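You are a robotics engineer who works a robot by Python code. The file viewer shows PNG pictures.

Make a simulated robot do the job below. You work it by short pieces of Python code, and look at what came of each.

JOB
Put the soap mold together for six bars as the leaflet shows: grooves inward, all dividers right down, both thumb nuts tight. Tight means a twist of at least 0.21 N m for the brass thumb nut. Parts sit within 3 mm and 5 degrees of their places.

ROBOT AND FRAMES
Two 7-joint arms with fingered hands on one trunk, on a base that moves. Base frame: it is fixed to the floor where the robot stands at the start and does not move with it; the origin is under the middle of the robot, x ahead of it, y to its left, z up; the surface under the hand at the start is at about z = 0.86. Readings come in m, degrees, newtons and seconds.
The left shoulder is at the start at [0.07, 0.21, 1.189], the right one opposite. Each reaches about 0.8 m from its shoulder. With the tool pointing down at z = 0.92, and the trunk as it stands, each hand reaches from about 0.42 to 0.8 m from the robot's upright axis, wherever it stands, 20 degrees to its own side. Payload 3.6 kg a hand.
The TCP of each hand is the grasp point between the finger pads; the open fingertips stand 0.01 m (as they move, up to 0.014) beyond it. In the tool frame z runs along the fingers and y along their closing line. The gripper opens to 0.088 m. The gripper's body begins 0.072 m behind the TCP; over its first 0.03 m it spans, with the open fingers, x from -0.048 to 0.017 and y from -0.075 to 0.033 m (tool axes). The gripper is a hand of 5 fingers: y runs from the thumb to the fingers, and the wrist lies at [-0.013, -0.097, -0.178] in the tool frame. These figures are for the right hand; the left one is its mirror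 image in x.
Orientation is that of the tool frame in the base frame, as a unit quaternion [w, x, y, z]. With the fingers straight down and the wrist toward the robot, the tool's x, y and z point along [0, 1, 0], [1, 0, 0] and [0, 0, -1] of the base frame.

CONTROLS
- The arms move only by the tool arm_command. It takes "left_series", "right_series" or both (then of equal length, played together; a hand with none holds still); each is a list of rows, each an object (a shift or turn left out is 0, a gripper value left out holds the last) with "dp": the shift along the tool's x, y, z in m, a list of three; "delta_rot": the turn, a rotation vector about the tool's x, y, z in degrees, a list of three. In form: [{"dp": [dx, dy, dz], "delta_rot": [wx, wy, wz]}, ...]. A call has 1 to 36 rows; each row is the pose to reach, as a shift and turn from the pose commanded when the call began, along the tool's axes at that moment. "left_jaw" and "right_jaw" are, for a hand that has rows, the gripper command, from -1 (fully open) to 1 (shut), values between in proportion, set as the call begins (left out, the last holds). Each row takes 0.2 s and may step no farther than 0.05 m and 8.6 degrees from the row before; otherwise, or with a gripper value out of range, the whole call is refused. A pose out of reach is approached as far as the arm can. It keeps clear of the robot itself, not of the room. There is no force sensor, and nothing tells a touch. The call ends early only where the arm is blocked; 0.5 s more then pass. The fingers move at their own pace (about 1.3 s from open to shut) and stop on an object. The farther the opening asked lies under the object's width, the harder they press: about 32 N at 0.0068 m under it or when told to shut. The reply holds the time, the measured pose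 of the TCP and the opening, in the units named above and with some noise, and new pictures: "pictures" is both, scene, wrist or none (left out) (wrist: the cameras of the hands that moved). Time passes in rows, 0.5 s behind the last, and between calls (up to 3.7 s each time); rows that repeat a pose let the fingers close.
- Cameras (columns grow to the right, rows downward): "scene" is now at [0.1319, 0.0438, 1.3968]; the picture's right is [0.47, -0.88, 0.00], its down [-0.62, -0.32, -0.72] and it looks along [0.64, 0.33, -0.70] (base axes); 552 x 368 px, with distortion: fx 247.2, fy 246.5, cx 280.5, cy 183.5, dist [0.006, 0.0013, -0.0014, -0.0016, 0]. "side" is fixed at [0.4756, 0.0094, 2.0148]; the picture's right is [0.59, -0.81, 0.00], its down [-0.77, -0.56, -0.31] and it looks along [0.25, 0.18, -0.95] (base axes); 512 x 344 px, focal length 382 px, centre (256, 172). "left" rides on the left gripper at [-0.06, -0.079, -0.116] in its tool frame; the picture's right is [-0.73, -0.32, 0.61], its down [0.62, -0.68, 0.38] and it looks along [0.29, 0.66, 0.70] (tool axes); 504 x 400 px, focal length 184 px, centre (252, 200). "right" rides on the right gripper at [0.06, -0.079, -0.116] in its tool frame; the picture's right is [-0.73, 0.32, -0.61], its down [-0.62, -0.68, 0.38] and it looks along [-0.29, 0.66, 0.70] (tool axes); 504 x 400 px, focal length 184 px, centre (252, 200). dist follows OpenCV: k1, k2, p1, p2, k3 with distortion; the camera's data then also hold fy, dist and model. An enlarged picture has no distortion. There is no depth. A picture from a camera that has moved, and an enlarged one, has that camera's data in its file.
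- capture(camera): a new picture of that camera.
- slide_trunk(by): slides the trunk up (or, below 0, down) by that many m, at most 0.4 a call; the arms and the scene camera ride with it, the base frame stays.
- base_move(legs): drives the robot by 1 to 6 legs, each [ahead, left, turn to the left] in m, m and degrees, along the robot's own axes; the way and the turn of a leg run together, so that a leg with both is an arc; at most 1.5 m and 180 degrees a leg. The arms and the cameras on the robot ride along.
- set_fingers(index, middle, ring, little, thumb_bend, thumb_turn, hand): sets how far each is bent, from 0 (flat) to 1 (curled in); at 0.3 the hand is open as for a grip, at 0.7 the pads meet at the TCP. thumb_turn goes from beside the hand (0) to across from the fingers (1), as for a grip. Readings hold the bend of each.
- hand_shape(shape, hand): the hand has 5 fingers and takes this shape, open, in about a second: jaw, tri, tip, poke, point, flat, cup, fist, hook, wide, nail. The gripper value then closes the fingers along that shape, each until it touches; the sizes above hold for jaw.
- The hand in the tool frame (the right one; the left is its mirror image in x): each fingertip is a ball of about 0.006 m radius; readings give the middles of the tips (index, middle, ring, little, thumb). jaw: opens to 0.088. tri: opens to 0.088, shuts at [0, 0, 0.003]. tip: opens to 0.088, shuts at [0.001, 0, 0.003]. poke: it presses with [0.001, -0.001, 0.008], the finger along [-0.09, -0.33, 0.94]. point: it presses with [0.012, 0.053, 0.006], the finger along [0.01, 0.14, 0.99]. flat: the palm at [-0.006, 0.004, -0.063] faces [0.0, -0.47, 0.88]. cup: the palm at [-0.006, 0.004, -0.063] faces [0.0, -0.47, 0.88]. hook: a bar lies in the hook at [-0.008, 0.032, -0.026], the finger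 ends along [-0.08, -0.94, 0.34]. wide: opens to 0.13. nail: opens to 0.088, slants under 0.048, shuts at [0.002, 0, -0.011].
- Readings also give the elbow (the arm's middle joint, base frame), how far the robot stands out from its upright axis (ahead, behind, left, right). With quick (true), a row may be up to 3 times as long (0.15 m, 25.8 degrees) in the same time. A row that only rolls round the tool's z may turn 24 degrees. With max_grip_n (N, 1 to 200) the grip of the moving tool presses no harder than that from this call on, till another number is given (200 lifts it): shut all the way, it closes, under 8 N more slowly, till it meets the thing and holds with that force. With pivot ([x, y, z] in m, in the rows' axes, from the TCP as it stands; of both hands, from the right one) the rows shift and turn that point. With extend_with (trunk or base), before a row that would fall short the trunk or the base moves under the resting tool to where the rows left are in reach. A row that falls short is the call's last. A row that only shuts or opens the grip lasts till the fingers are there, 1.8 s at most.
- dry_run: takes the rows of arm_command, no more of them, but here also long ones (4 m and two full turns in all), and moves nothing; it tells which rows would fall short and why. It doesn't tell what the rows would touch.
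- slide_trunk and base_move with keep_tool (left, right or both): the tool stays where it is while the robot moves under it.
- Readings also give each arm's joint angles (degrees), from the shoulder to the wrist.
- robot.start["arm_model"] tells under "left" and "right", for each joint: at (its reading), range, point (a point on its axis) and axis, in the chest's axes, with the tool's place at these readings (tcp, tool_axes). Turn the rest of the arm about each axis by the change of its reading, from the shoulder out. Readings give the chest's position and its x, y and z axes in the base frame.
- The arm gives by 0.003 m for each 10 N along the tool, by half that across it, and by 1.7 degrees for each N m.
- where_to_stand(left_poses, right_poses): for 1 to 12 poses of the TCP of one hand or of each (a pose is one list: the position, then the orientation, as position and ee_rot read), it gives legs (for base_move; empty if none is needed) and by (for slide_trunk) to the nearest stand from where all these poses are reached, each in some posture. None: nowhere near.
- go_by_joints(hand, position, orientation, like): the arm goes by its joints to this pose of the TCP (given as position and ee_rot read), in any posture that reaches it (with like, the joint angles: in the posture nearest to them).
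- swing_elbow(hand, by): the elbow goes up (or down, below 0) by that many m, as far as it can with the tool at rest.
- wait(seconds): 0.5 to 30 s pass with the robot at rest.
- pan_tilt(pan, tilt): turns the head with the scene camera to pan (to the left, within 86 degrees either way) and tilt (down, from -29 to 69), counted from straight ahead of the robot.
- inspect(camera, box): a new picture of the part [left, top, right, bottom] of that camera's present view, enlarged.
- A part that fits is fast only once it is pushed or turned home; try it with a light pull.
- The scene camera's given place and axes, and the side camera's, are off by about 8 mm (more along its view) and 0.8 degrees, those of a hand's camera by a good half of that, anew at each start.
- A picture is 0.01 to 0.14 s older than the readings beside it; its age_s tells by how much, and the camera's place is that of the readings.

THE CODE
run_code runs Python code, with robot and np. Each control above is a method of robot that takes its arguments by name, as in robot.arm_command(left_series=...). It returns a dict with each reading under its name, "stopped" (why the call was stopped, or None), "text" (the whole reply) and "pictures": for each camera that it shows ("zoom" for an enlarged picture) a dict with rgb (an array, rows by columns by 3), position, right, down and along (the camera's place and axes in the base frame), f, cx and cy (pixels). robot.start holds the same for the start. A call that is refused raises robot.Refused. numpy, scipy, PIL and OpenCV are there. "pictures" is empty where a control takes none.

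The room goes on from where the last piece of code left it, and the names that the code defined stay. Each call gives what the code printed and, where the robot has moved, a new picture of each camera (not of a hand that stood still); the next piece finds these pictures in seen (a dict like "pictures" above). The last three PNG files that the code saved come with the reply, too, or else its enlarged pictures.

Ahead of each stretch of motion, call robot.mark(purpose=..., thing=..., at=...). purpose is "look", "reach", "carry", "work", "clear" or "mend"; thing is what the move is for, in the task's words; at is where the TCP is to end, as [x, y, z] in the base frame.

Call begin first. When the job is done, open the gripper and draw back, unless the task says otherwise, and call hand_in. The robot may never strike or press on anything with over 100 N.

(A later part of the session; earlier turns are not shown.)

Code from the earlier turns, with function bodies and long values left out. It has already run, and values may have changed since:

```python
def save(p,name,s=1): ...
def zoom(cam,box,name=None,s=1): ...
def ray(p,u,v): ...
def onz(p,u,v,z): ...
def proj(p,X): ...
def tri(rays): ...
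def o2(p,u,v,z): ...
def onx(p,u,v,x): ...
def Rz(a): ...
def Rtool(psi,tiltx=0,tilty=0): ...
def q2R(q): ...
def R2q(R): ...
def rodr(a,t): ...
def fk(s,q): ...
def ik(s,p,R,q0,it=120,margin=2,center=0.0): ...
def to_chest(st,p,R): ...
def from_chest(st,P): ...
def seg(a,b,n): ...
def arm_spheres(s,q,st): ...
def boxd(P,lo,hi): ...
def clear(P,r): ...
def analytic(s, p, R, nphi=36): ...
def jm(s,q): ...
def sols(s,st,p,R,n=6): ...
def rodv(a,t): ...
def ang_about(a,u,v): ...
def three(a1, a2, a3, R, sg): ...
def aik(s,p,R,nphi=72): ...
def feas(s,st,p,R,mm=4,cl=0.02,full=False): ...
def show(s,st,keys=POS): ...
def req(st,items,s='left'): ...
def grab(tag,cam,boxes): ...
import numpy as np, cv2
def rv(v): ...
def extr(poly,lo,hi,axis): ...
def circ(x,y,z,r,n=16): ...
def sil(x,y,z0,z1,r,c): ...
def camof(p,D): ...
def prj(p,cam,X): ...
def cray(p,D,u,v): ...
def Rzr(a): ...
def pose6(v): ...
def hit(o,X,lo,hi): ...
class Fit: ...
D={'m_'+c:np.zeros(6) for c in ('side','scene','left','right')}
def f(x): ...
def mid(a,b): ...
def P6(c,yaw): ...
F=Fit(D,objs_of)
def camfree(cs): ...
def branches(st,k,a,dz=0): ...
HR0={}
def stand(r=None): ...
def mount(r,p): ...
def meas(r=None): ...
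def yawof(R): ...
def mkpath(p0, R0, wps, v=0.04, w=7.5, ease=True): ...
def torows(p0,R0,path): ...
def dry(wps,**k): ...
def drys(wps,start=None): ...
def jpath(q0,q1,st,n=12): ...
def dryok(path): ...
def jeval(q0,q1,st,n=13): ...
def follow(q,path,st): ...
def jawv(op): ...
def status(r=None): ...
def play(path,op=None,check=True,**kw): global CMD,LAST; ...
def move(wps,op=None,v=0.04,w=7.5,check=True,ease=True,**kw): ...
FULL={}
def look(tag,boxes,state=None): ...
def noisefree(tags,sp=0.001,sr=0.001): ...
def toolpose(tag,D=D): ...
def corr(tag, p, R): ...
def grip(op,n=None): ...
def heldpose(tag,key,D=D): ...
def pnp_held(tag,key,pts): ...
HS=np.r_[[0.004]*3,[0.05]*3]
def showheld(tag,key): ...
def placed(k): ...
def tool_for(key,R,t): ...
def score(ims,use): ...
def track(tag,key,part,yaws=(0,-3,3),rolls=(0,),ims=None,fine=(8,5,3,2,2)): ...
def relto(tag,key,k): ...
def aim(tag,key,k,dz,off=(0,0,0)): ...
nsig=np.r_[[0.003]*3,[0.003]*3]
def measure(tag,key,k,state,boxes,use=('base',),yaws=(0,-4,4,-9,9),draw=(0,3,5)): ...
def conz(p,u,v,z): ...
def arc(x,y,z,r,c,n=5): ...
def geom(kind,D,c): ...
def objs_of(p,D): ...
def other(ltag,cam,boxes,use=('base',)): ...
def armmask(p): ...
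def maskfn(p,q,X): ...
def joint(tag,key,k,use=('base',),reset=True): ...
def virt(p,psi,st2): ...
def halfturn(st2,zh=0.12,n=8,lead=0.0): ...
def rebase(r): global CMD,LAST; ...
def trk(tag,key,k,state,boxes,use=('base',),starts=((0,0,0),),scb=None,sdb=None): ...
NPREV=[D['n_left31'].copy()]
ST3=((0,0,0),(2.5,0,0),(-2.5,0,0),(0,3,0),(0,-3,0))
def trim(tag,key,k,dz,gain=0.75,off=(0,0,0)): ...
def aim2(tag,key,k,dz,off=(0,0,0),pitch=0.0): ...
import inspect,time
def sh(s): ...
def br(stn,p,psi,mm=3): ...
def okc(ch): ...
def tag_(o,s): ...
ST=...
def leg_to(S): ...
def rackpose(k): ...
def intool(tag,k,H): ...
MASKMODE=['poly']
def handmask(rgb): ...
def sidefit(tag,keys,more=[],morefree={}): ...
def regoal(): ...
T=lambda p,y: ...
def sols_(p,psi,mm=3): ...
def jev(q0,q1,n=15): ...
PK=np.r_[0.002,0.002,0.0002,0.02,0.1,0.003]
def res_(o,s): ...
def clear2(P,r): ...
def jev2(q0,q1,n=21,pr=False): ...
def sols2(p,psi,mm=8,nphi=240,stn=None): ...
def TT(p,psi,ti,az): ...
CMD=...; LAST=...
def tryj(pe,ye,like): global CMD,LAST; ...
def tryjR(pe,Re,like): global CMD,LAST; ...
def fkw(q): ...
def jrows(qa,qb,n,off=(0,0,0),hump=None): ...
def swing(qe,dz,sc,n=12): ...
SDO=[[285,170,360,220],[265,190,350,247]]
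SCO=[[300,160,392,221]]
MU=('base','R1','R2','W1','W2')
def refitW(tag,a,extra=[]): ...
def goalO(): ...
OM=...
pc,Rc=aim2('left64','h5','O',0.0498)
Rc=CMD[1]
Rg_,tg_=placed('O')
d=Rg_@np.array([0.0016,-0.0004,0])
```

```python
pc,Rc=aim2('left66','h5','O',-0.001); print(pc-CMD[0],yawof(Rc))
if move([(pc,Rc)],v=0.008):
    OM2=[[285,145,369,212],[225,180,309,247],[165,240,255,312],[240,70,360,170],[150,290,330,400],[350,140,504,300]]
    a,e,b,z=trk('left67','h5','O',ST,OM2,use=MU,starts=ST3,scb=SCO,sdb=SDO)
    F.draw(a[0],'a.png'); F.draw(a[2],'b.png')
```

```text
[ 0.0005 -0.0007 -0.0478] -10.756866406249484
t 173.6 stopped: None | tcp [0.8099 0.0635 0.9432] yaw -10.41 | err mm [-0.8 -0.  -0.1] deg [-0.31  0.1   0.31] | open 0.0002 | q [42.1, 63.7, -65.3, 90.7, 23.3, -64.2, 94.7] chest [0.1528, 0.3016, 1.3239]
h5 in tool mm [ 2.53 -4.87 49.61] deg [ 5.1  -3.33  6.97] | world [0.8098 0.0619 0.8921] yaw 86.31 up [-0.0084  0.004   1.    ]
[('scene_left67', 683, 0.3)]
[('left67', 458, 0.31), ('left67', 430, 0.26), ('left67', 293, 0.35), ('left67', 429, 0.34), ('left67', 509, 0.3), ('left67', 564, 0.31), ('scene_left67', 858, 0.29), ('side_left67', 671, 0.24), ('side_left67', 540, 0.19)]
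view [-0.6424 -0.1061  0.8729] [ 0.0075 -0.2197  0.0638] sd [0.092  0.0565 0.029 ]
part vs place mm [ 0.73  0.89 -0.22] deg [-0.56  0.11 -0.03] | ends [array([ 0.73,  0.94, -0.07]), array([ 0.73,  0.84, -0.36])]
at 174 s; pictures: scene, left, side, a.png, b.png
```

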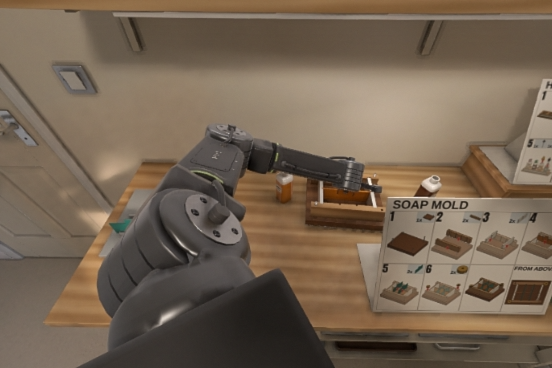

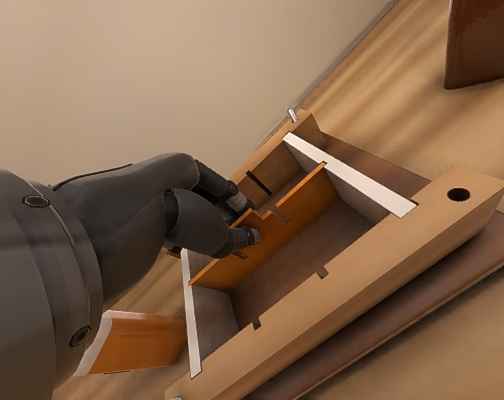

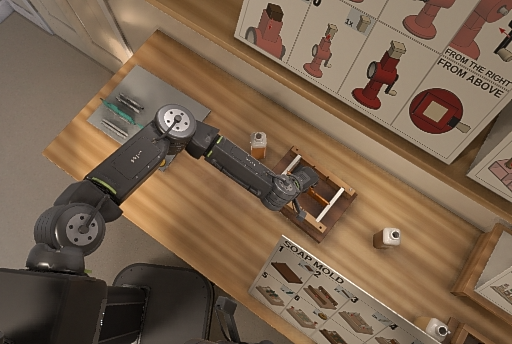

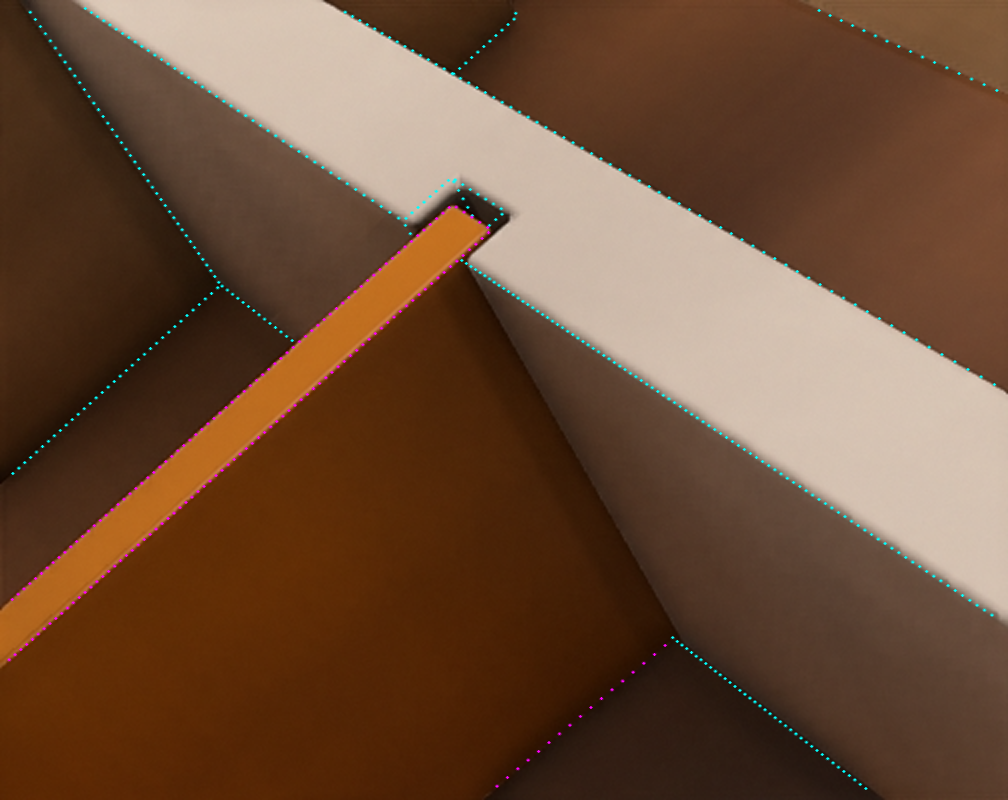

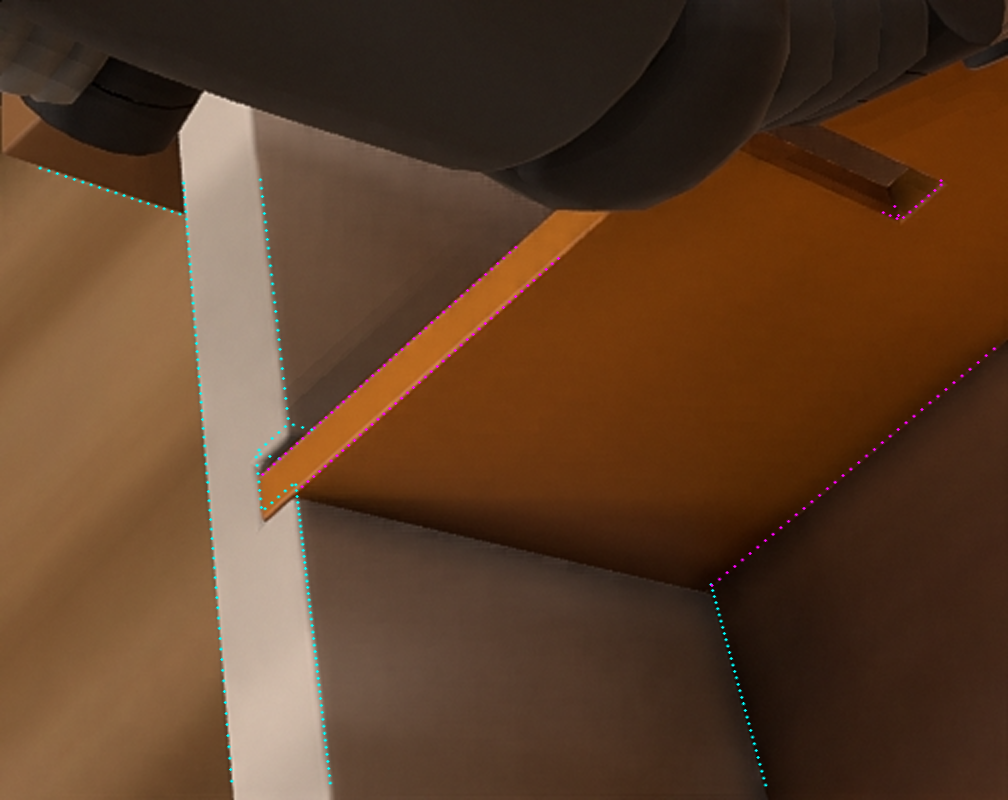

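```python
d=Rg_@np.array([-0.0008,-0.0012,0.0005])
robot.mark(purpose='work',thing='orange long divider',at=(CMD[0]+d).tolist())
if play([(CMD[0]+d,CMD[1])]):
    a,e,b,z=trk('left68','h5','O',ST,OM2,use=('base','R1','R2'),starts=ST3,scb=SCO,sdb=SDO)
```

```text
t 174.2 stopped: None | tcp [0.8109 0.0636 0.9429] yaw -10.57 | err mm [-1.   1.  -0.9] deg [-0.3   0.1   0.15] | open 0.0002 | q [42.3, 63.4, -65.2, 90.2, 23.4, -64.1, 94.3] chest [0.1526, 0.3017, 1.3239]
h5 in tool mm [ 2.16 -5.01 50.06] deg [ 5.53 -2.72  6.16] | world [0.813  0.0612 0.8929] yaw 85.54 up [-0.0015  0.0133  0.9999]
[('scene_left68', 517, 0.27)]
[('left68', 238, 0.23), ('left68', 445, 0.25), ('left68', 143, 0.36), ('left68', 290, 0.35), ('left68', 355, 0.26), ('left68', 417, 0.3), ('scene_left68', 697, 0.26), ('side_left68', 511, 0.23), ('side_left68', 398, 0.22)]
view [ 1.2392  0.6365 -0.3404] [-0.0731 -0.1838  0.1696] sd [0.1098 0.0945 0.0537]
part vs place mm [-0.44  0.18  0.3 ] deg [-0.27  0.29 -0.58] | ends [array([-0.44,  0.94,  0.68]), array([-0.45, -0.59, -0.08])]
at 174 s; pictures: scene, side, 1560_zoom.png, 1561_zoom.png, 1562_zoom.png
```

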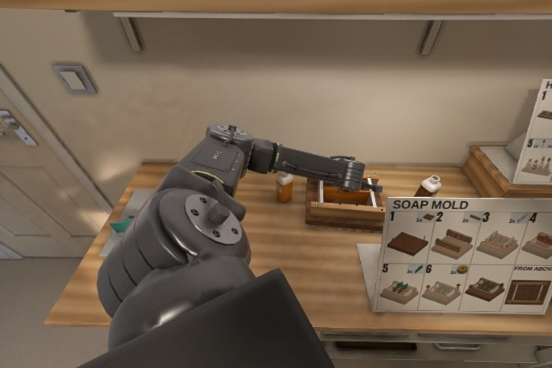

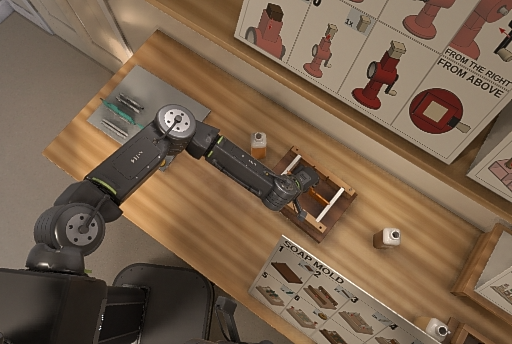

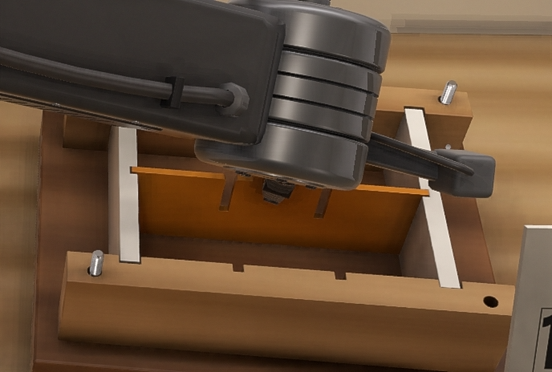

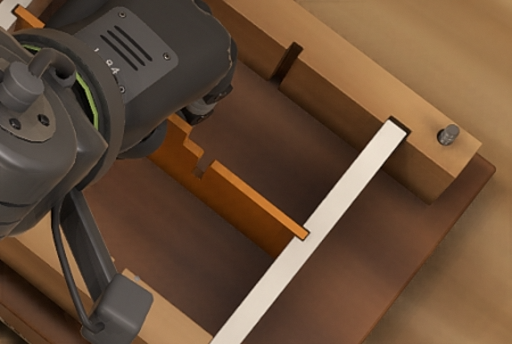

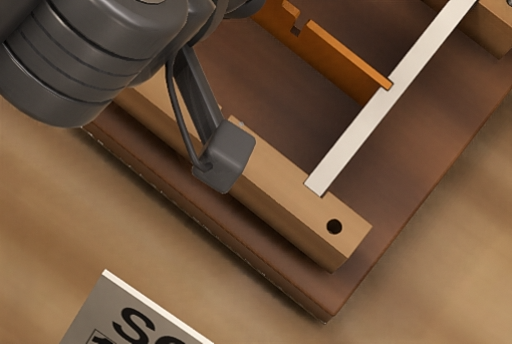

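```python
st=stand(); p0,R0=CMD; t0=time.time()
GP={'G1':[0.6724,0.735,0.907],'G2':[0.676,0.579,0.907]}
up_=lambda p,d:np.array(p)+[0,0,d]
PL1=[0.8414,0.0852,0.929]; PL2=[0.8382,0.0343,0.929]
for k in ('G2','G1'):
  for v1,y1 in [((0.74,0.33,1.06),-25),((0.74,0.33,1.06),-5),((0.78,0.38,1.07),-10),((0.72,0.35,1.05),-45)]:
    h=[(p0+[0,0,0.07],R0),T(v1,y1),T(up_(GP[k],0.07),2.3),T(GP[k],2.3),T(up_(GP[k],0.08),2.3)]
    o,s=okc(h); line=res_(o,s)+' :: '
    if o:
        for v2,y2 in [((0.74,0.36,1.06),-58),((0.74,0.36,1.06),-30),((0.76,0.4,1.06),-75)]:
            line+=res_(*okc(h+[T(v2,y2),T(up_(PL1,0.1),-93.6),T(PL1,-93.6)]))+' | '
    print(k,v1,y1,line)
print(time.time()-t0)
```

```text
G2 (0.74, 0.33, 1.06) -25 OK :: OK | OK | OK | 
G2 (0.74, 0.33, 1.06) -5 OK :: OK | OK | OK | 
G2 (0.78, 0.38, 1.07) -10 OK :: OK | OK | OK | 
G2 (0.72, 0.35, 1.05) -45 OK :: OK | OK | OK | 
G1 (0.74, 0.33, 1.06) -25 OK :: OK | OK | OK | 
G1 (0.74, 0.33, 1.06) -5 OK :: OK | OK | OK | 
G1 (0.78, 0.38, 1.07) -10 OK :: OK | OK | OK | 
G1 (0.72, 0.35, 1.05) -45 OK :: OK | OK | OK | 
23.051687955856323
at 174 s; pictures: scene, side
```

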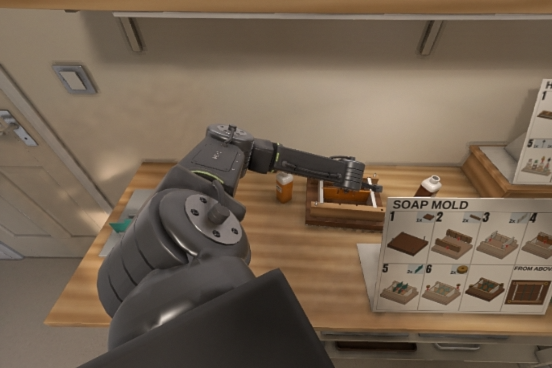

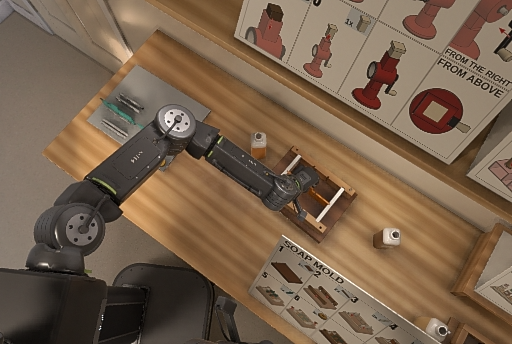

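```python
Rk,tk=rackpose('G2'); HR0['h6']=np.diag([1.,-1,-1]); D['h6']=np.array([-0.028,-0.0008,0.037,0,0,0])
pg,Rg=tool_for('h6',Rk,tk); print(pg,yawof(Rg),Rg[:,2])
chosen=None
for v1,y1 in [((0.75,0.33,1.06),-8),((0.74,0.33,1.06),-20),((0.78,0.38,1.07),-10)]:
    wps=[(p0+[0,0,0.07],R0),T(v1,y1),(pg+[0.002,-0.01,0.09],Rg),(pg+[0.001,0,0.055],Rg)]
    path=mkpath(p0,R0,wps,v=0.045,w=7.5)
    o,s=okc(path+[(pg,Rg),(pg+[0,0,0.08],Rg),T((0.74,0.36,1.06),-45),T(up_(PL1,0.1),-93.6),T(PL1,-93.6),T(up_(PL1,0.1),-93.6),T([0.812,0.062,1.02],-10)]); print(v1,y1,len(path),res_(o,s))
    if o and chosen is None: chosen=wps
```

```text
[0.677  0.5789 0.9072] 2.3294867159197 [ 0.0668  0.001  -0.9978]
(0.75, 0.33, 1.06) -8 16 OK
(0.74, 0.33, 1.06) -20 16 OK
(0.78, 0.38, 1.07) -10 16 OK
at 174 s; pictures: scene, side
```

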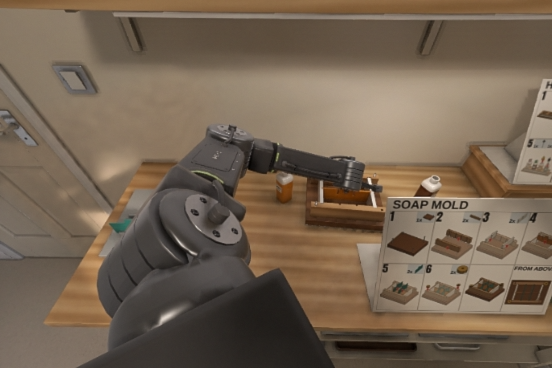

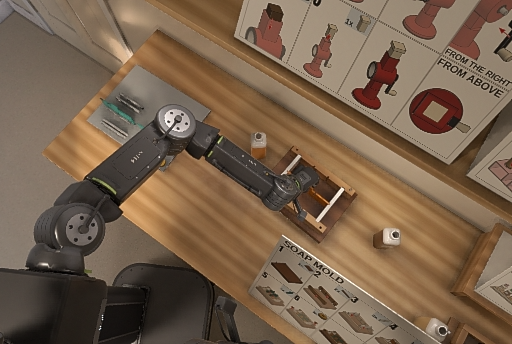

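```python
robot.mark(purpose='clear',thing='orange long divider',at=(p0+[0,0,0.07]).tolist())
play([(p0,R0),(p0+[0,0,0.001],R0)],op=0.024,check=False)
ST['O']='mold'
robot.mark(purpose='reach',thing='green cross divider',at=pg.tolist())
chosen[0]=(p0+[0,0,0.075],R0)
play(mkpath(*CMD,chosen,v=0.045,w=7.5)); print(LAST['left_elbow'])
MASKMODE[0]='auto'
a=look('left69',[],ST); save(FULL['left69'],'l.png',2)
```

```text
t 176.3 stopped: None | tcp [0.8121 0.0627 0.9458] yaw -10.41 | err mm [0.2 0.1 1. ] deg [-0.32 -0.06  0.32] | open 0.024 | q [42.4, 63.6, -65.1, 90.3, 23.5, -64.1, 94.2] chest [0.1526, 0.3018, 1.3239]
t 180.1 stopped: None | tcp [0.6752 0.5766 0.9635] yaw 2.43 | err mm [-2.8 -2.3  1.3] deg [0.1  0.02 0.11] | open 0.024 | q [72.2, 145.0, -135.0, 116.7, -15.9, -22.2, 120.3] chest [0.1505, 0.3027, 1.3266]
[0.4152, 0.6467, 1.3814]
at 180 s; pictures: scene, left, side, l.png
```

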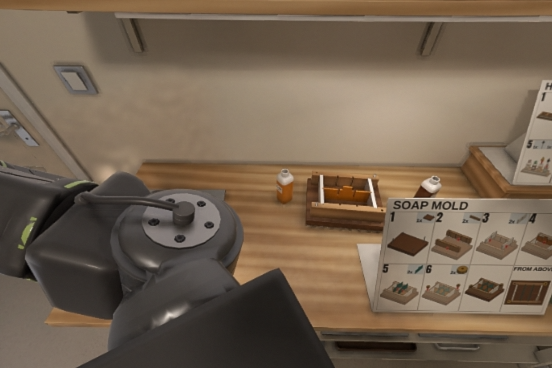

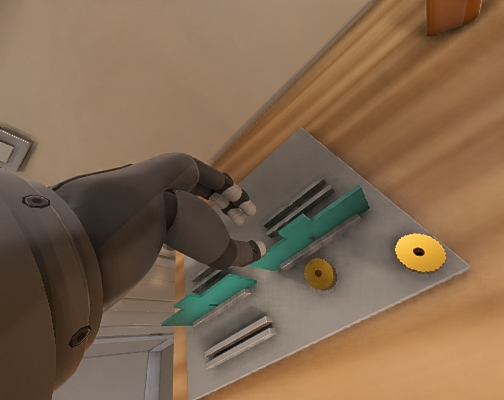

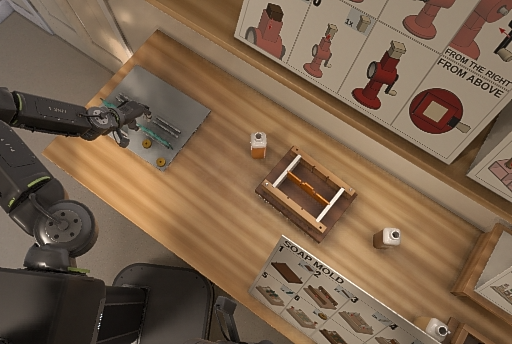

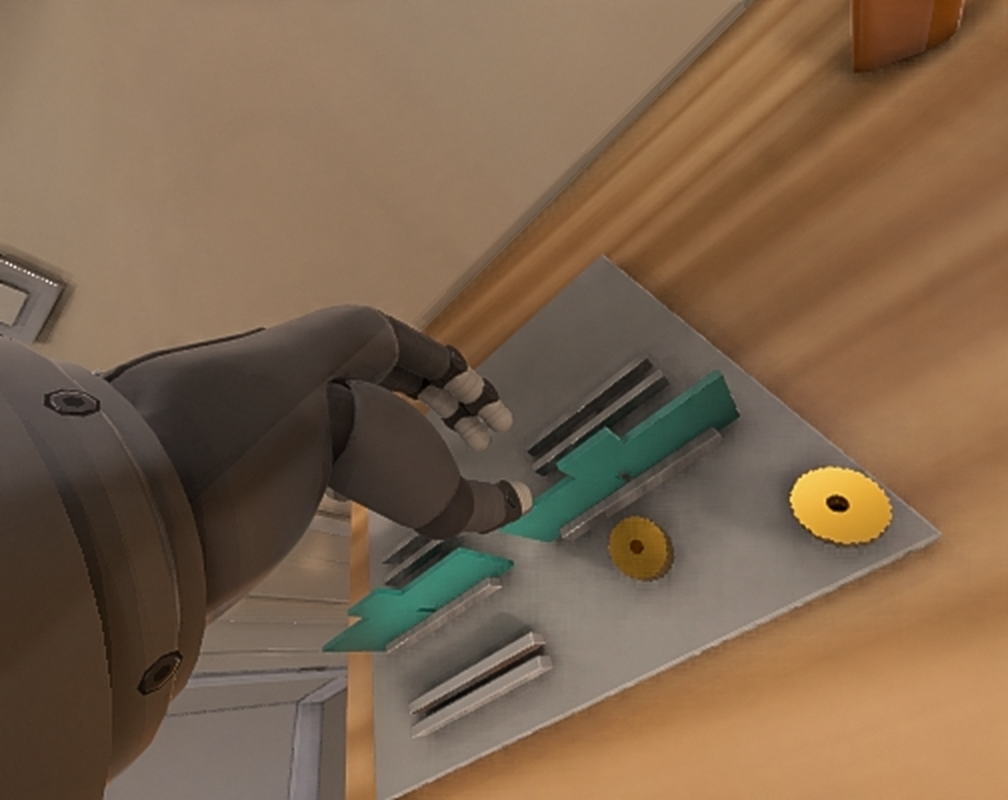

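```python
a=grab('left69','left',[[280,175,380,255],[240,210,340,300],[155,265,265,335],[380,220,480,300]])
RK=['G1','G2','N1','N2','tray']
F.run([FULL['left69']],{'n_left69':(np.zeros(6),nsig)},use=RK,rads=(6,4,3,2))
F.run(a,{'n_left69':(np.zeros(6),nsig),'G2':(None,PK)},use=RK,rads=(8,5,3,2,2))
print(D['n_left69'],toolpose('left69')[1],CMD[0],D['G2'][:3],np.degrees(D['G2'][3:]))
PR=np.r_[0.002,0.002,0.0003,0.02,0.02,0.004]
z=sidefit('side69',['R1','R2','W2','W1','O']); regoal()
F.draw(z[3],'b.png')
pg,Rg=tool_for('h6',*rackpose('G2')); pc,Rc=corr('left69',pg,Rg); print(pc)
move([(pc+[0,0,0.03],Rc),(pc,Rc)],v=0.018)
GB=[[285,105,385,185],[235,160,335,240],[190,220,280,292]]
a=look('left70',GB+[[280,210,480,330],[150,270,290,380]],ST); D['n_left70']=D['n_left69'].copy()
F.run([FULL['left70']],{'n_left70':(D['n_left69'].copy(),nsig)},use=RK,rads=(6,4,3,2))
F.run(a,{'n_left70':(D['n_left69'].copy(),nsig)},use=RK,rads=(8,5,3,2,2))
e=intool('left70','G2',HR0['h6']); F.draw(FULL['left70'],'a.png')
```

```text
[('left69', 287, 0.53)]
[('left69', 298, 0.19), ('left69', 259, 0.27), ('left69', 257, 0.48), ('left69', 149, 0.78)]
[ 0.0003  0.0016 -0.0003  0.0026 -0.0009 -0.0021] [0.6764 0.5761 0.9632] [0.678  0.5789 0.9622] [0.68   0.5509 0.0001] [92.3528 -3.9818  0.0825]
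[('side69', 753, 0.13), ('side69', 903, 0.12), ('side69', 692, 0.17), ('side69', 917, 0.1)]
R1 [ -0.08 -70.58   0.4 ] [-0.04 -0.01 -0.08] sd [0.13 0.13 0.2 ]
R2 [ 0.38 69.73  0.16] [180.15  -0.07   0.12] sd [0.17 0.11 0.2 ]
W2 [-79.72   0.1    0.21] [-90.27   0.21  -0.23] sd [0.13 0.35 0.3 ]
W1 [80.23 -0.46  0.54] [89.91  0.02  0.04] sd [0.14 0.33 0.3 ]
O [-0.16 -0.41  0.4 ] [-0.56 -0.03 -0.02] sd [0.21 0.14 0.3 ]
G1 [ 0.0257 -0.0004  0.0004  1.567   0.      0.    ]
G2 [-0.0253 -0.0004  0.0004  1.567   0.      0.    ]
[0.6786 0.5816 0.9062]
t 181.8 stopped: None | tcp [0.6765 0.5811 0.9062] yaw 2.51 | err mm [-2.1 -0.5 -0. ] deg [ 0.11 -0.    0.21] | open 0.024 | q [82.0, 140.4, -145.5, 108.3, -26.4, -24.0, 128.5] chest [0.1517, 0.3044, 1.3249]
[('left70', 322, 0.18)]
[('left70', 282, 0.29), ('left70', 235, 0.29), ('left70', 39, 1.45), ('left70', 224, 0.42), ('left70', 123, 0.27)]
G2 in tool mm [-29.21   0.22  35.22] deg [ 0.11  0.04 -0.13]
at 182 s; pictures: scene, left, side, b.png, a.png
```

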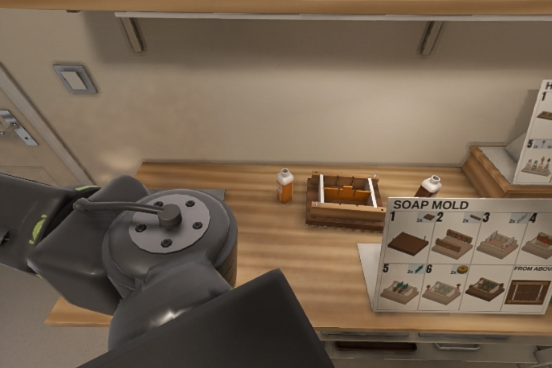

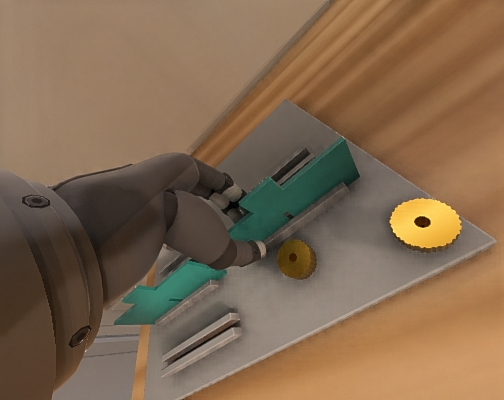

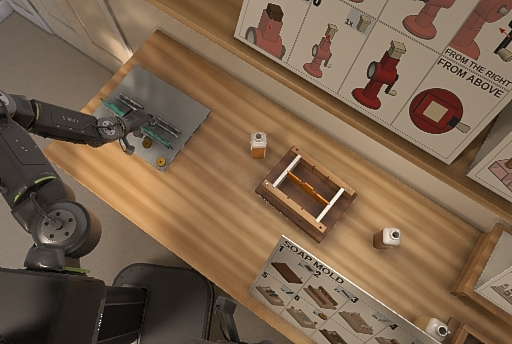

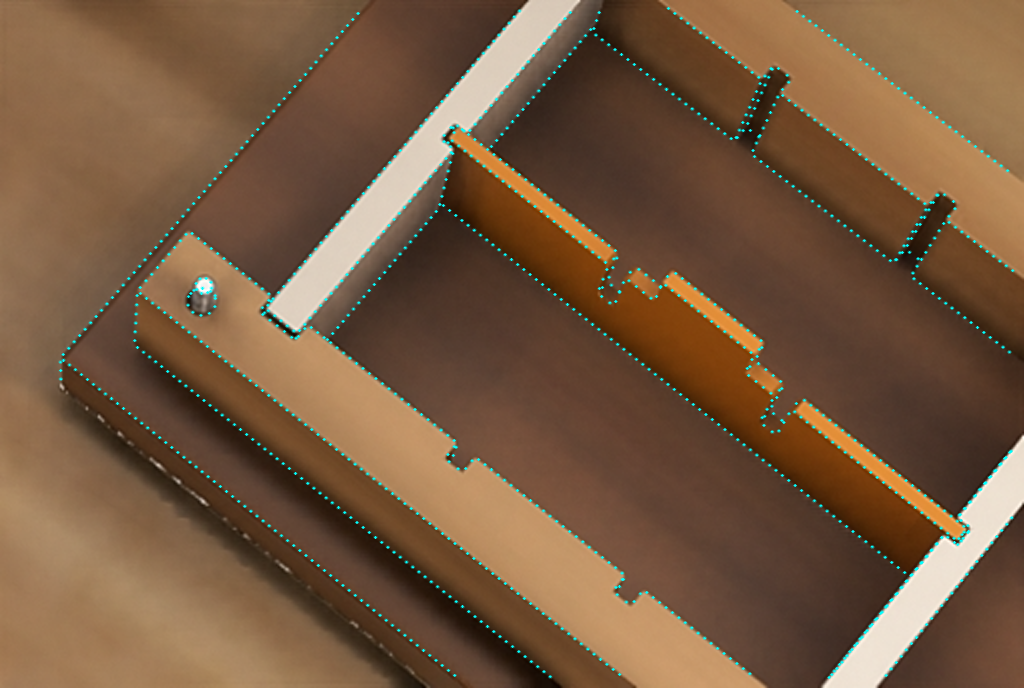

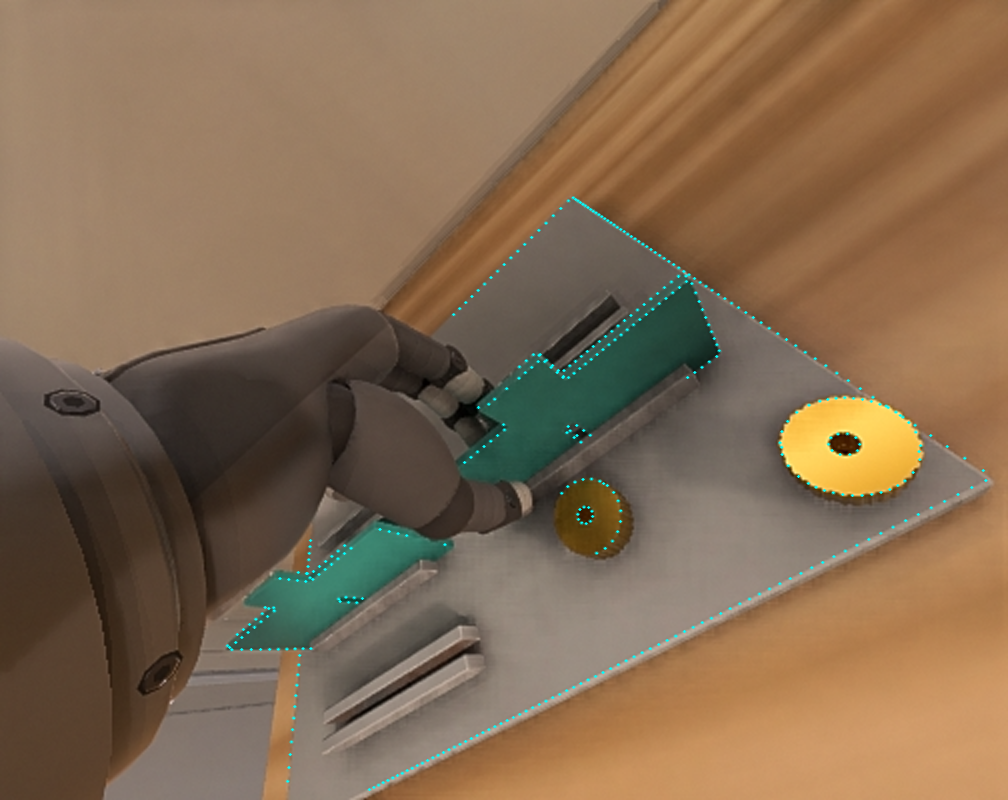

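```python
p1=CMD[0]+CMD[1]@np.array([0,0.001,0])
play([(p1,CMD[1])]*2,op=0.0,check=False,max_grip_n=16); print(LAST['left_fingertips'],LAST['left_bend'])
robot.mark(purpose='carry',thing='green cross divider',at=PL1)
play([(CMD[0]+[0,0,0.003],CMD[1]),(CMD[0]+[0,0,0.006],CMD[1])],check=False); print(LAST['left_fingertips'],LAST['left_bend'])
MASKMODE[0]='poly'
GB=[[290,125,390,205],[230,160,330,240],[190,215,280,287]]
a=look('left71',GB,{**ST,'G2':'h6'}); D['h6']=np.array([-0.029,-0.0005,0.035,0,0,0]); track('left71','h6','G2',yaws=(0,-3,3))
F.draw(a[0],'a.png'); F.draw(a[2],'b.png'); F.draw(a[1],'c.png')
```

```text
t 182.7 stopped: None | tcp [0.6765 0.5811 0.9062] yaw 2.51 | err mm [-3.1 -0.6 -0.1] deg [0.27 0.   0.22] | open 0.0032 | q [82.0, 140.4, -145.5, 108.3, -26.4, -24.0, 128.5] chest [0.1517, 0.3044, 1.3249]
[[-0.0072, 0.0066, 0.0037], [0.0068, 0.0069, 0.0041], [0.0218, -0.0058, -0.046], [0.0305, -0.0067, -0.0518], [0.0003, -0.0087, 0.0029]] [0.68, 0.69, 0.95, 0.96, 0.67, 1.0]
t 183.8 stopped: None | tcp [0.6776 0.58   0.9122] yaw 2.51 | err mm [-2.  -1.7 -0.1] deg [0.27 0.   0.22] | open 0.0 | q [80.5, 140.6, -144.3, 109.1, -25.8, -23.8, 128.4] chest [0.1519, 0.3043, 1.3249]
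[[-0.0042, 0.0035, 0.0026], [0.0052, 0.0038, 0.0026], [0.0209, -0.006, -0.0512], [0.0303, -0.0073, -0.0571], [-0.0006, -0.007, 0.0021]] [0.7, 0.71, 0.98, 1.0, 0.68, 1.0]
[('left71', 195, 0.36), ('left71', 254, 0.36), ('left71', 38, 0.25)]
h6 in tool mm [-28.96  -0.84  34.6 ] deg [ 0.48 -0.73  0.45] | world [0.6801 0.5523 0.8771] yaw 93.03 up [-0.0588 -0.0167  0.9981]
at 184 s; pictures: scene, left, side, a.png, b.png, c.png
```

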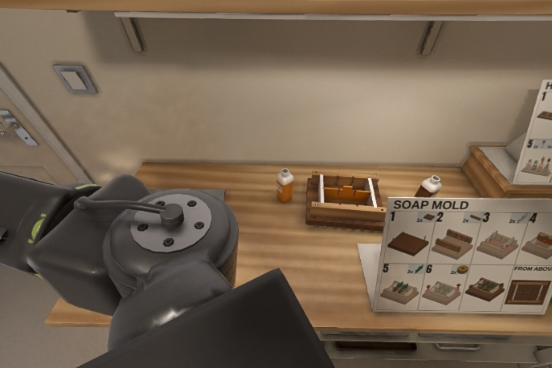

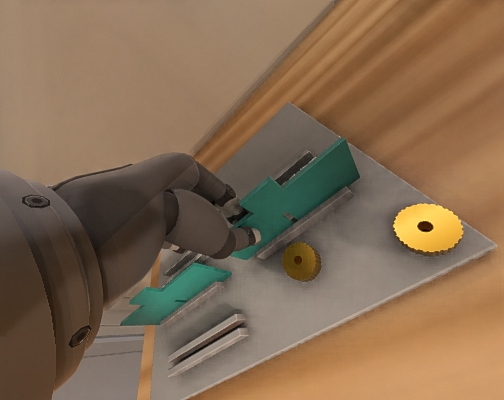

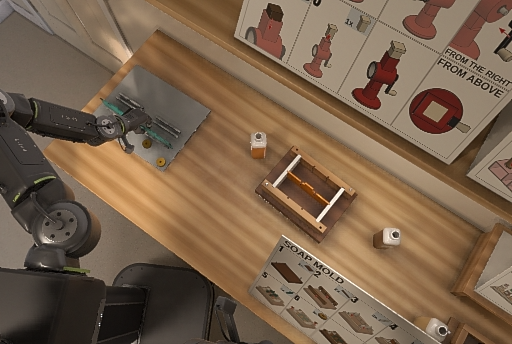

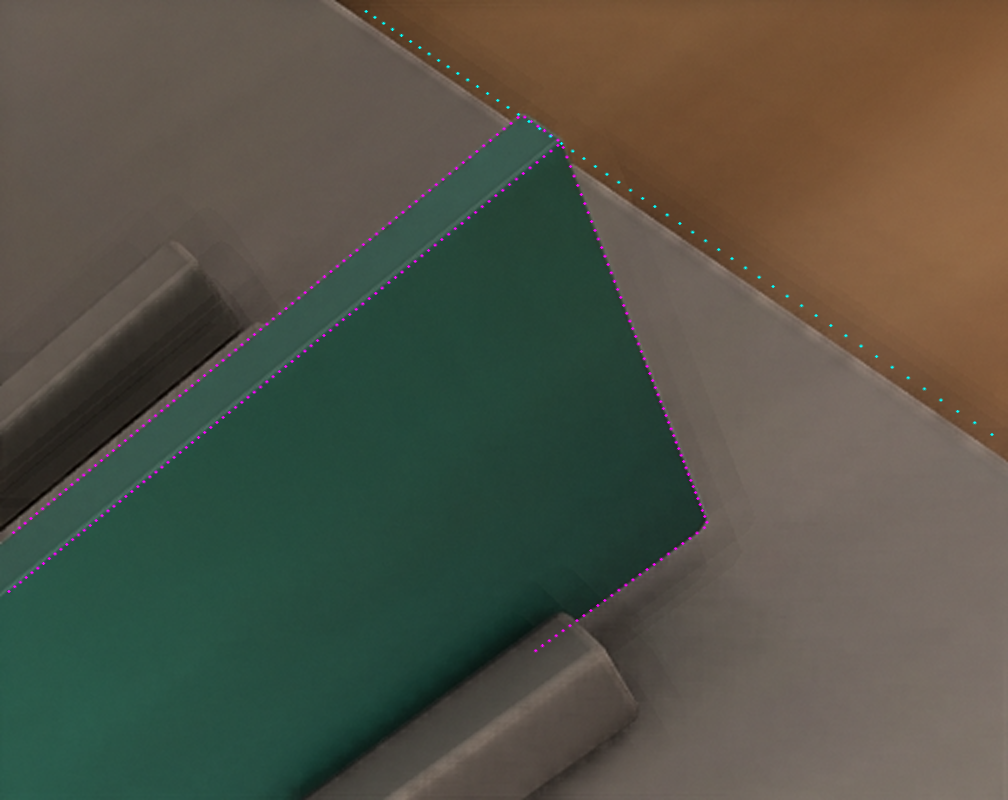

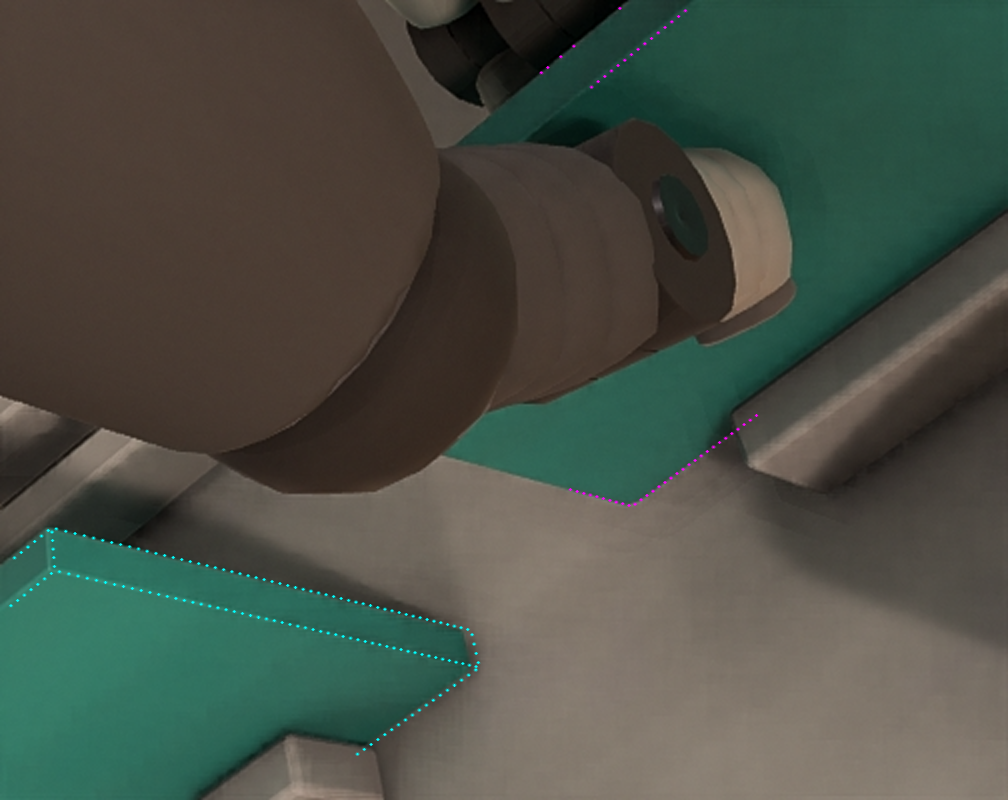

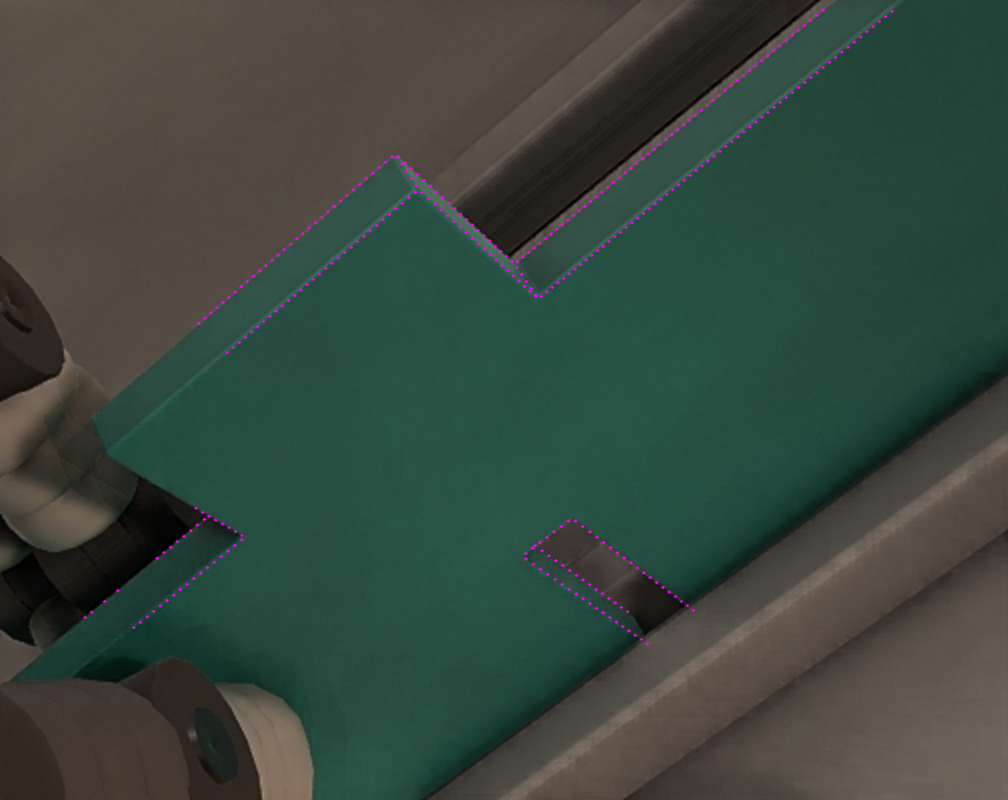

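```python
def goalG(k,X):
    r1,r2,o=D['in_R1'],D['in_R2'],D['in_O']
    p1=r1[:2]+Rz(np.degrees(r1[3]))[:2,:2]@[X,0.0075]; p2=r2[:2]+Rz(np.degrees(r2[3]))[:2,:2]@[-X,0.0075]; d=p2-p1; c=(p1+p2)/2
    Ro,to=pose6(o); s=to+Ro@[X,0,0.045]
    D['in_'+k]=np.r_[0.65*c[0]+0.35*s[0],0.25*c[1]+0.75*s[1],0.0004,np.arctan2(d[1],d[0])-np.pi,0,0]; print(k,'grooves',c*1000,'slot',s[:2]*1000,D['in_'+k])
goalG('G2',0.0255)
Rg_,tg_=placed('G2'); pt,Rt=tool_for('h6',Rg_,tg_+[0,0,0.080]); pt=pt-np.array([0.002,0.0,0.0]); print(pt,yawof(Rt))
st=stand(); p0,R0=CMD
wps=[(p0+[0,0,0.02],R0),(p0+[0.003,-0.005,0.085],R0),T((0.74,0.36,1.06),-45),(pt+[-0.012,0.03,0.04],Rt),(pt,Rt)]
path=mkpath(p0,R0,wps,v=0.04,w=7); o,s=okc(path+[(pt-[0,0,0.08],Rt),(pt,Rt),T([0.812,0.062,1.02],-10)]); print(len(path),s)
HPG=np.array([[-0.093,0,0.035],[0.035,0,0.035],[-0.03,0,0.035],[-0.06,0,0.035],[0,0,0.035]])
print([('%.3f'%c[0],c[1]) for c in [clear2(p+HPG@R.T,0.003) for p,R in path]])
```

```text
G2 grooves [25.663  -0.3991] slot [25.3197 -0.6338] [ 0.0255 -0.0006  0.0004 -1.5746  0.      0.    ]
[0.8412 0.0846 1.0066] -94.25289171433279
19 row 22 (row 22: joint 6, 7 at its end (1 is at the shoulder); short by 0.018 m and 37.0 degrees; another posture of the arm reaches the last pose; with extend_with the robot looks for a place from which the rows are in reach)
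[('-0.003', 'rack'), ('-0.003', 'rack'), ('0.027', 'rack'), ('0.042', 'rack'), ('0.055', 'rack'), ('0.066', 'rack'), ('0.074', 'rack'), ('0.081', 'rack'), ('0.094', 'rack'), ('0.099', 'bottle'), ('0.070', 'bottle'), ('0.034', 'bottle'), ('0.023', 'bottle'), ('0.024', 'bottle'), ('0.052', 'bottle'), ('0.055', 'mold'), ('0.051', 'mold'), ('0.027', 'mold'), ('0.010', 'mold')]
at 184 s; pictures: scene, side
```

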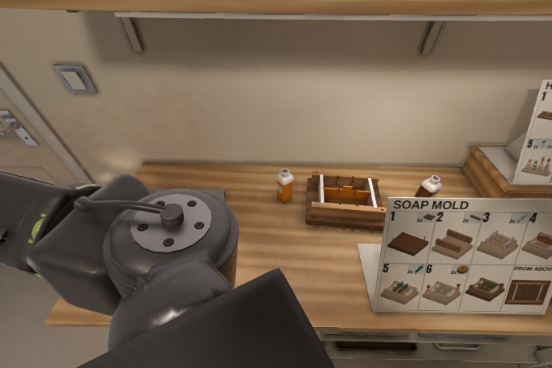

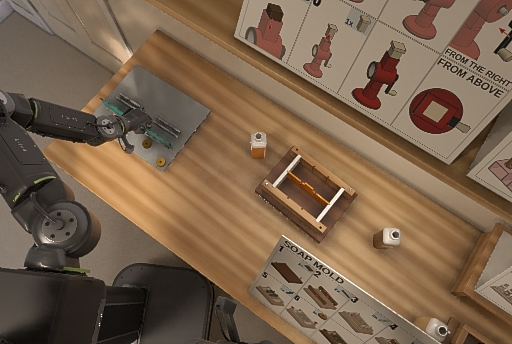

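```python
sel=None
for (va,ya),(vb,yb) in [(((0.73,0.40,1.06),-15),((0.775,0.20,1.07),-45)),(((0.73,0.40,1.06),-10),((0.775,0.20,1.07),-30)),(((0.72,0.40,1.06),-5),((0.77,0.20,1.07),-20))]:
    wps=[(p0+[0,0,0.02],R0),(p0+[0.003,-0.005,0.085],R0),T(va,ya),T(vb,yb),(pt+[-0.004,0.005,0.03],Rt),(pt,Rt)]
    path=mkpath(p0,R0,wps,v=0.04,w=7); o,s=okc(path+[(pt-[0,0,0.08],Rt),(pt,Rt),T([0.812,0.062,1.02],-10)])
    cl=min([clear2(p+HPG@R.T,0.003) for p,R in path[3:-2]]); print(ya,yb,len(path),res_(o,s),cl)
    if o and cl[0]>0.02: sel=path; break
if sel and play(sel):
    print(LAST['left_fingertips'],LAST['left_elbow'])
    a=look('left72',GB,{**ST,'G2':'h6'}); track('left72','h6','G2',yaws=(0,-3,3,-6,6)); F.draw(FULL['left72'],'a.png')
```

```text
-15 -45 22 2:1 (np.float64(0.03620492712251145), 'bottle')
-10 -30 24 2:1 (np.float64(0.03806071640062489), 'bottle')
-5 -20 25 OK (np.float64(0.04116072520540063), 'bottle')
t 189.7 stopped: None | tcp [0.8431 0.0854 1.0067] yaw -93.89 | err mm [1.9 0.8 0.1] deg [-0.11  0.06  0.36] | open 0.0001 | q [31.4, 59.9, -22.3, 63.7, 91.3, -64.9, -52.7] chest [0.1528, 0.3013, 1.3252]
[[-0.0067, 0.0025, 0.0031], [0.0082, 0.0047, 0.0031], [0.0212, -0.0038, -0.0555], [0.0309, -0.0049, -0.0598], [0.0036, -0.0065, 0.0015]] [0.6444, 0.3821, 1.2035]
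[('left72', 30, 1.28), ('left72', 87, 0.95), ('left72', 6, 0.83)]
h6 in tool mm [-26.46  -1.26  33.37] deg [ 0.97 -3.09 -1.18] | world [0.8154 0.0882 0.9736] yaw -4.98 up [-0.0396 -0.0038  0.9992]
at 190 s; pictures: scene, left, side, a.png
```

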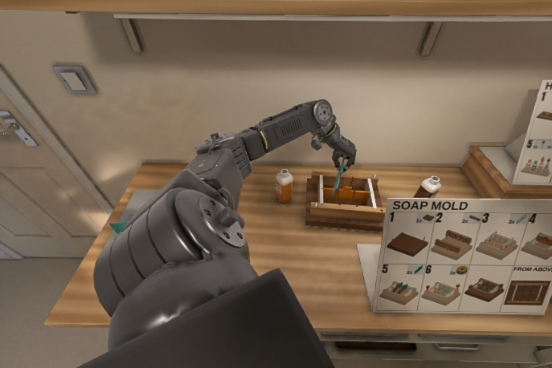

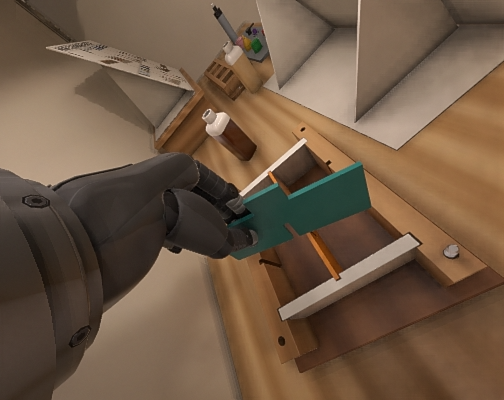

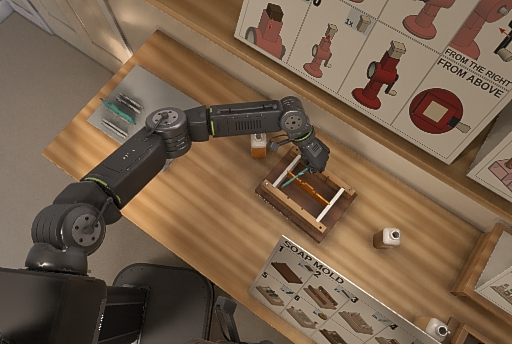

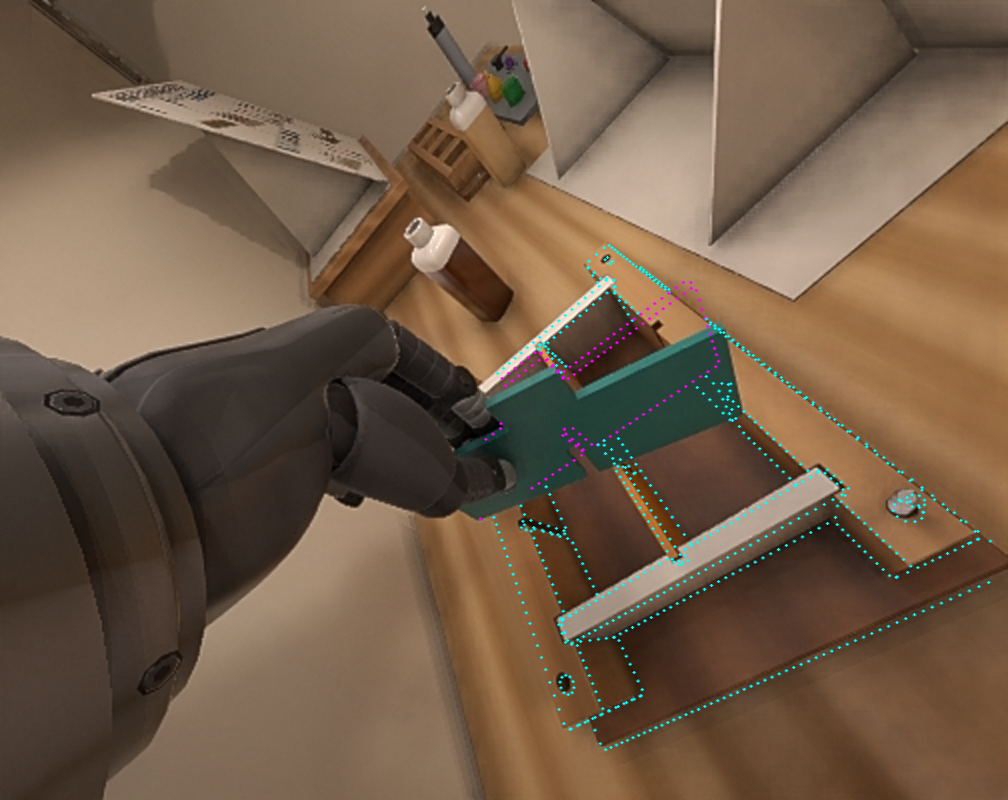

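```python
def rescue(tag,key,k,pivot_x,yaws,rolls=(0,5),pitches=(0,-3)):
    x0=D[key].copy(); best=None; h=x0[2]
    for y in yaws:
        for r in rolls:
            for pi_ in pitches:
                e=np.radians([r,pi_,y]); R=HR0[key]@rv(e); t=np.array([0,-0.001,0.003])+R@np.array([pivot_x*HR0[key][0,0],0,-(h-0.003)]); D[key]=np.r_[t,e]
                F.run([FULL[tag]],{key:(None,HS)},rads=(6,4,2),use=['H'+k],verbose=False); sc=score([FULL[tag]],['H'+k])
                if best is None or sc>best[0]: best=(sc,D[key].copy())
    D[key]=best[1]; showheld(tag,key); print(best[0])
D['h6'][2]=0.035
rescue('left72','h6','G2',-0.029,(-8,-12,-16,-20))
GM=[[290,150,390,230],[230,165,330,245],[205,215,295,287],[250,240,370,370],[370,190,490,300],[255,115,355,195]]
SDG=[[262,150,347,207],[275,180,360,237]]; SCG=[[298,155,390,216]]
MU=('base','R1','R2','W1','W2','O'); NPREV[0]=np.array([0.002,0,0,0,0,0.])
a,e,b,z=trk('left73','h6','G2',ST,GM,use=MU,starts=((0,0,0),),scb=SCG,sdb=SDG)
F.draw(FULL['left73'],'a.png'); F.draw(a[1],'b.png'); F.draw(z[0],'c.png')
```

```text
h6 in tool mm [-21.99 -10.19  37.31] deg [  8.09  -6.67 -10.84] | world [0.8204 0.0968 0.9695] yaw -15.04 up [-0.1215 -0.111   0.9864]
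81.59954965889058
h6 in tool mm [-21.66 -10.5   37.12] deg [  8.35  -7.37 -10.34] | world [0.8207 0.0971 0.9697] yaw -14.60 up [-0.1334 -0.1141  0.9845]
[('scene_left73', 1069, 0.24)]
[('left73', 539, 0.15), ('left73', 609, 0.25), ('left73', 317, 0.23), ('left73', 655, 0.23), ('left73', 529, 0.38), ('left73', 750, 0.27), ('scene_left73', 1140, 0.26), ('side_left73', 947, 0.14), ('side_left73', 885, 0.17)]
view [ 1.8904  1.3186 -0.3528] [ 0.0526 -0.0489  0.0301] sd [0.1248 0.1018 0.0539]
part vs place mm [ 5.48 11.74 76.04] deg [  7.64  -6.61 -10.38] | ends [array([ 6.9 , 23.33, 69.7 ]), array([ 4.05,  0.16, 82.37])]
at 190 s; pictures: a.png, b.png, c.png
```

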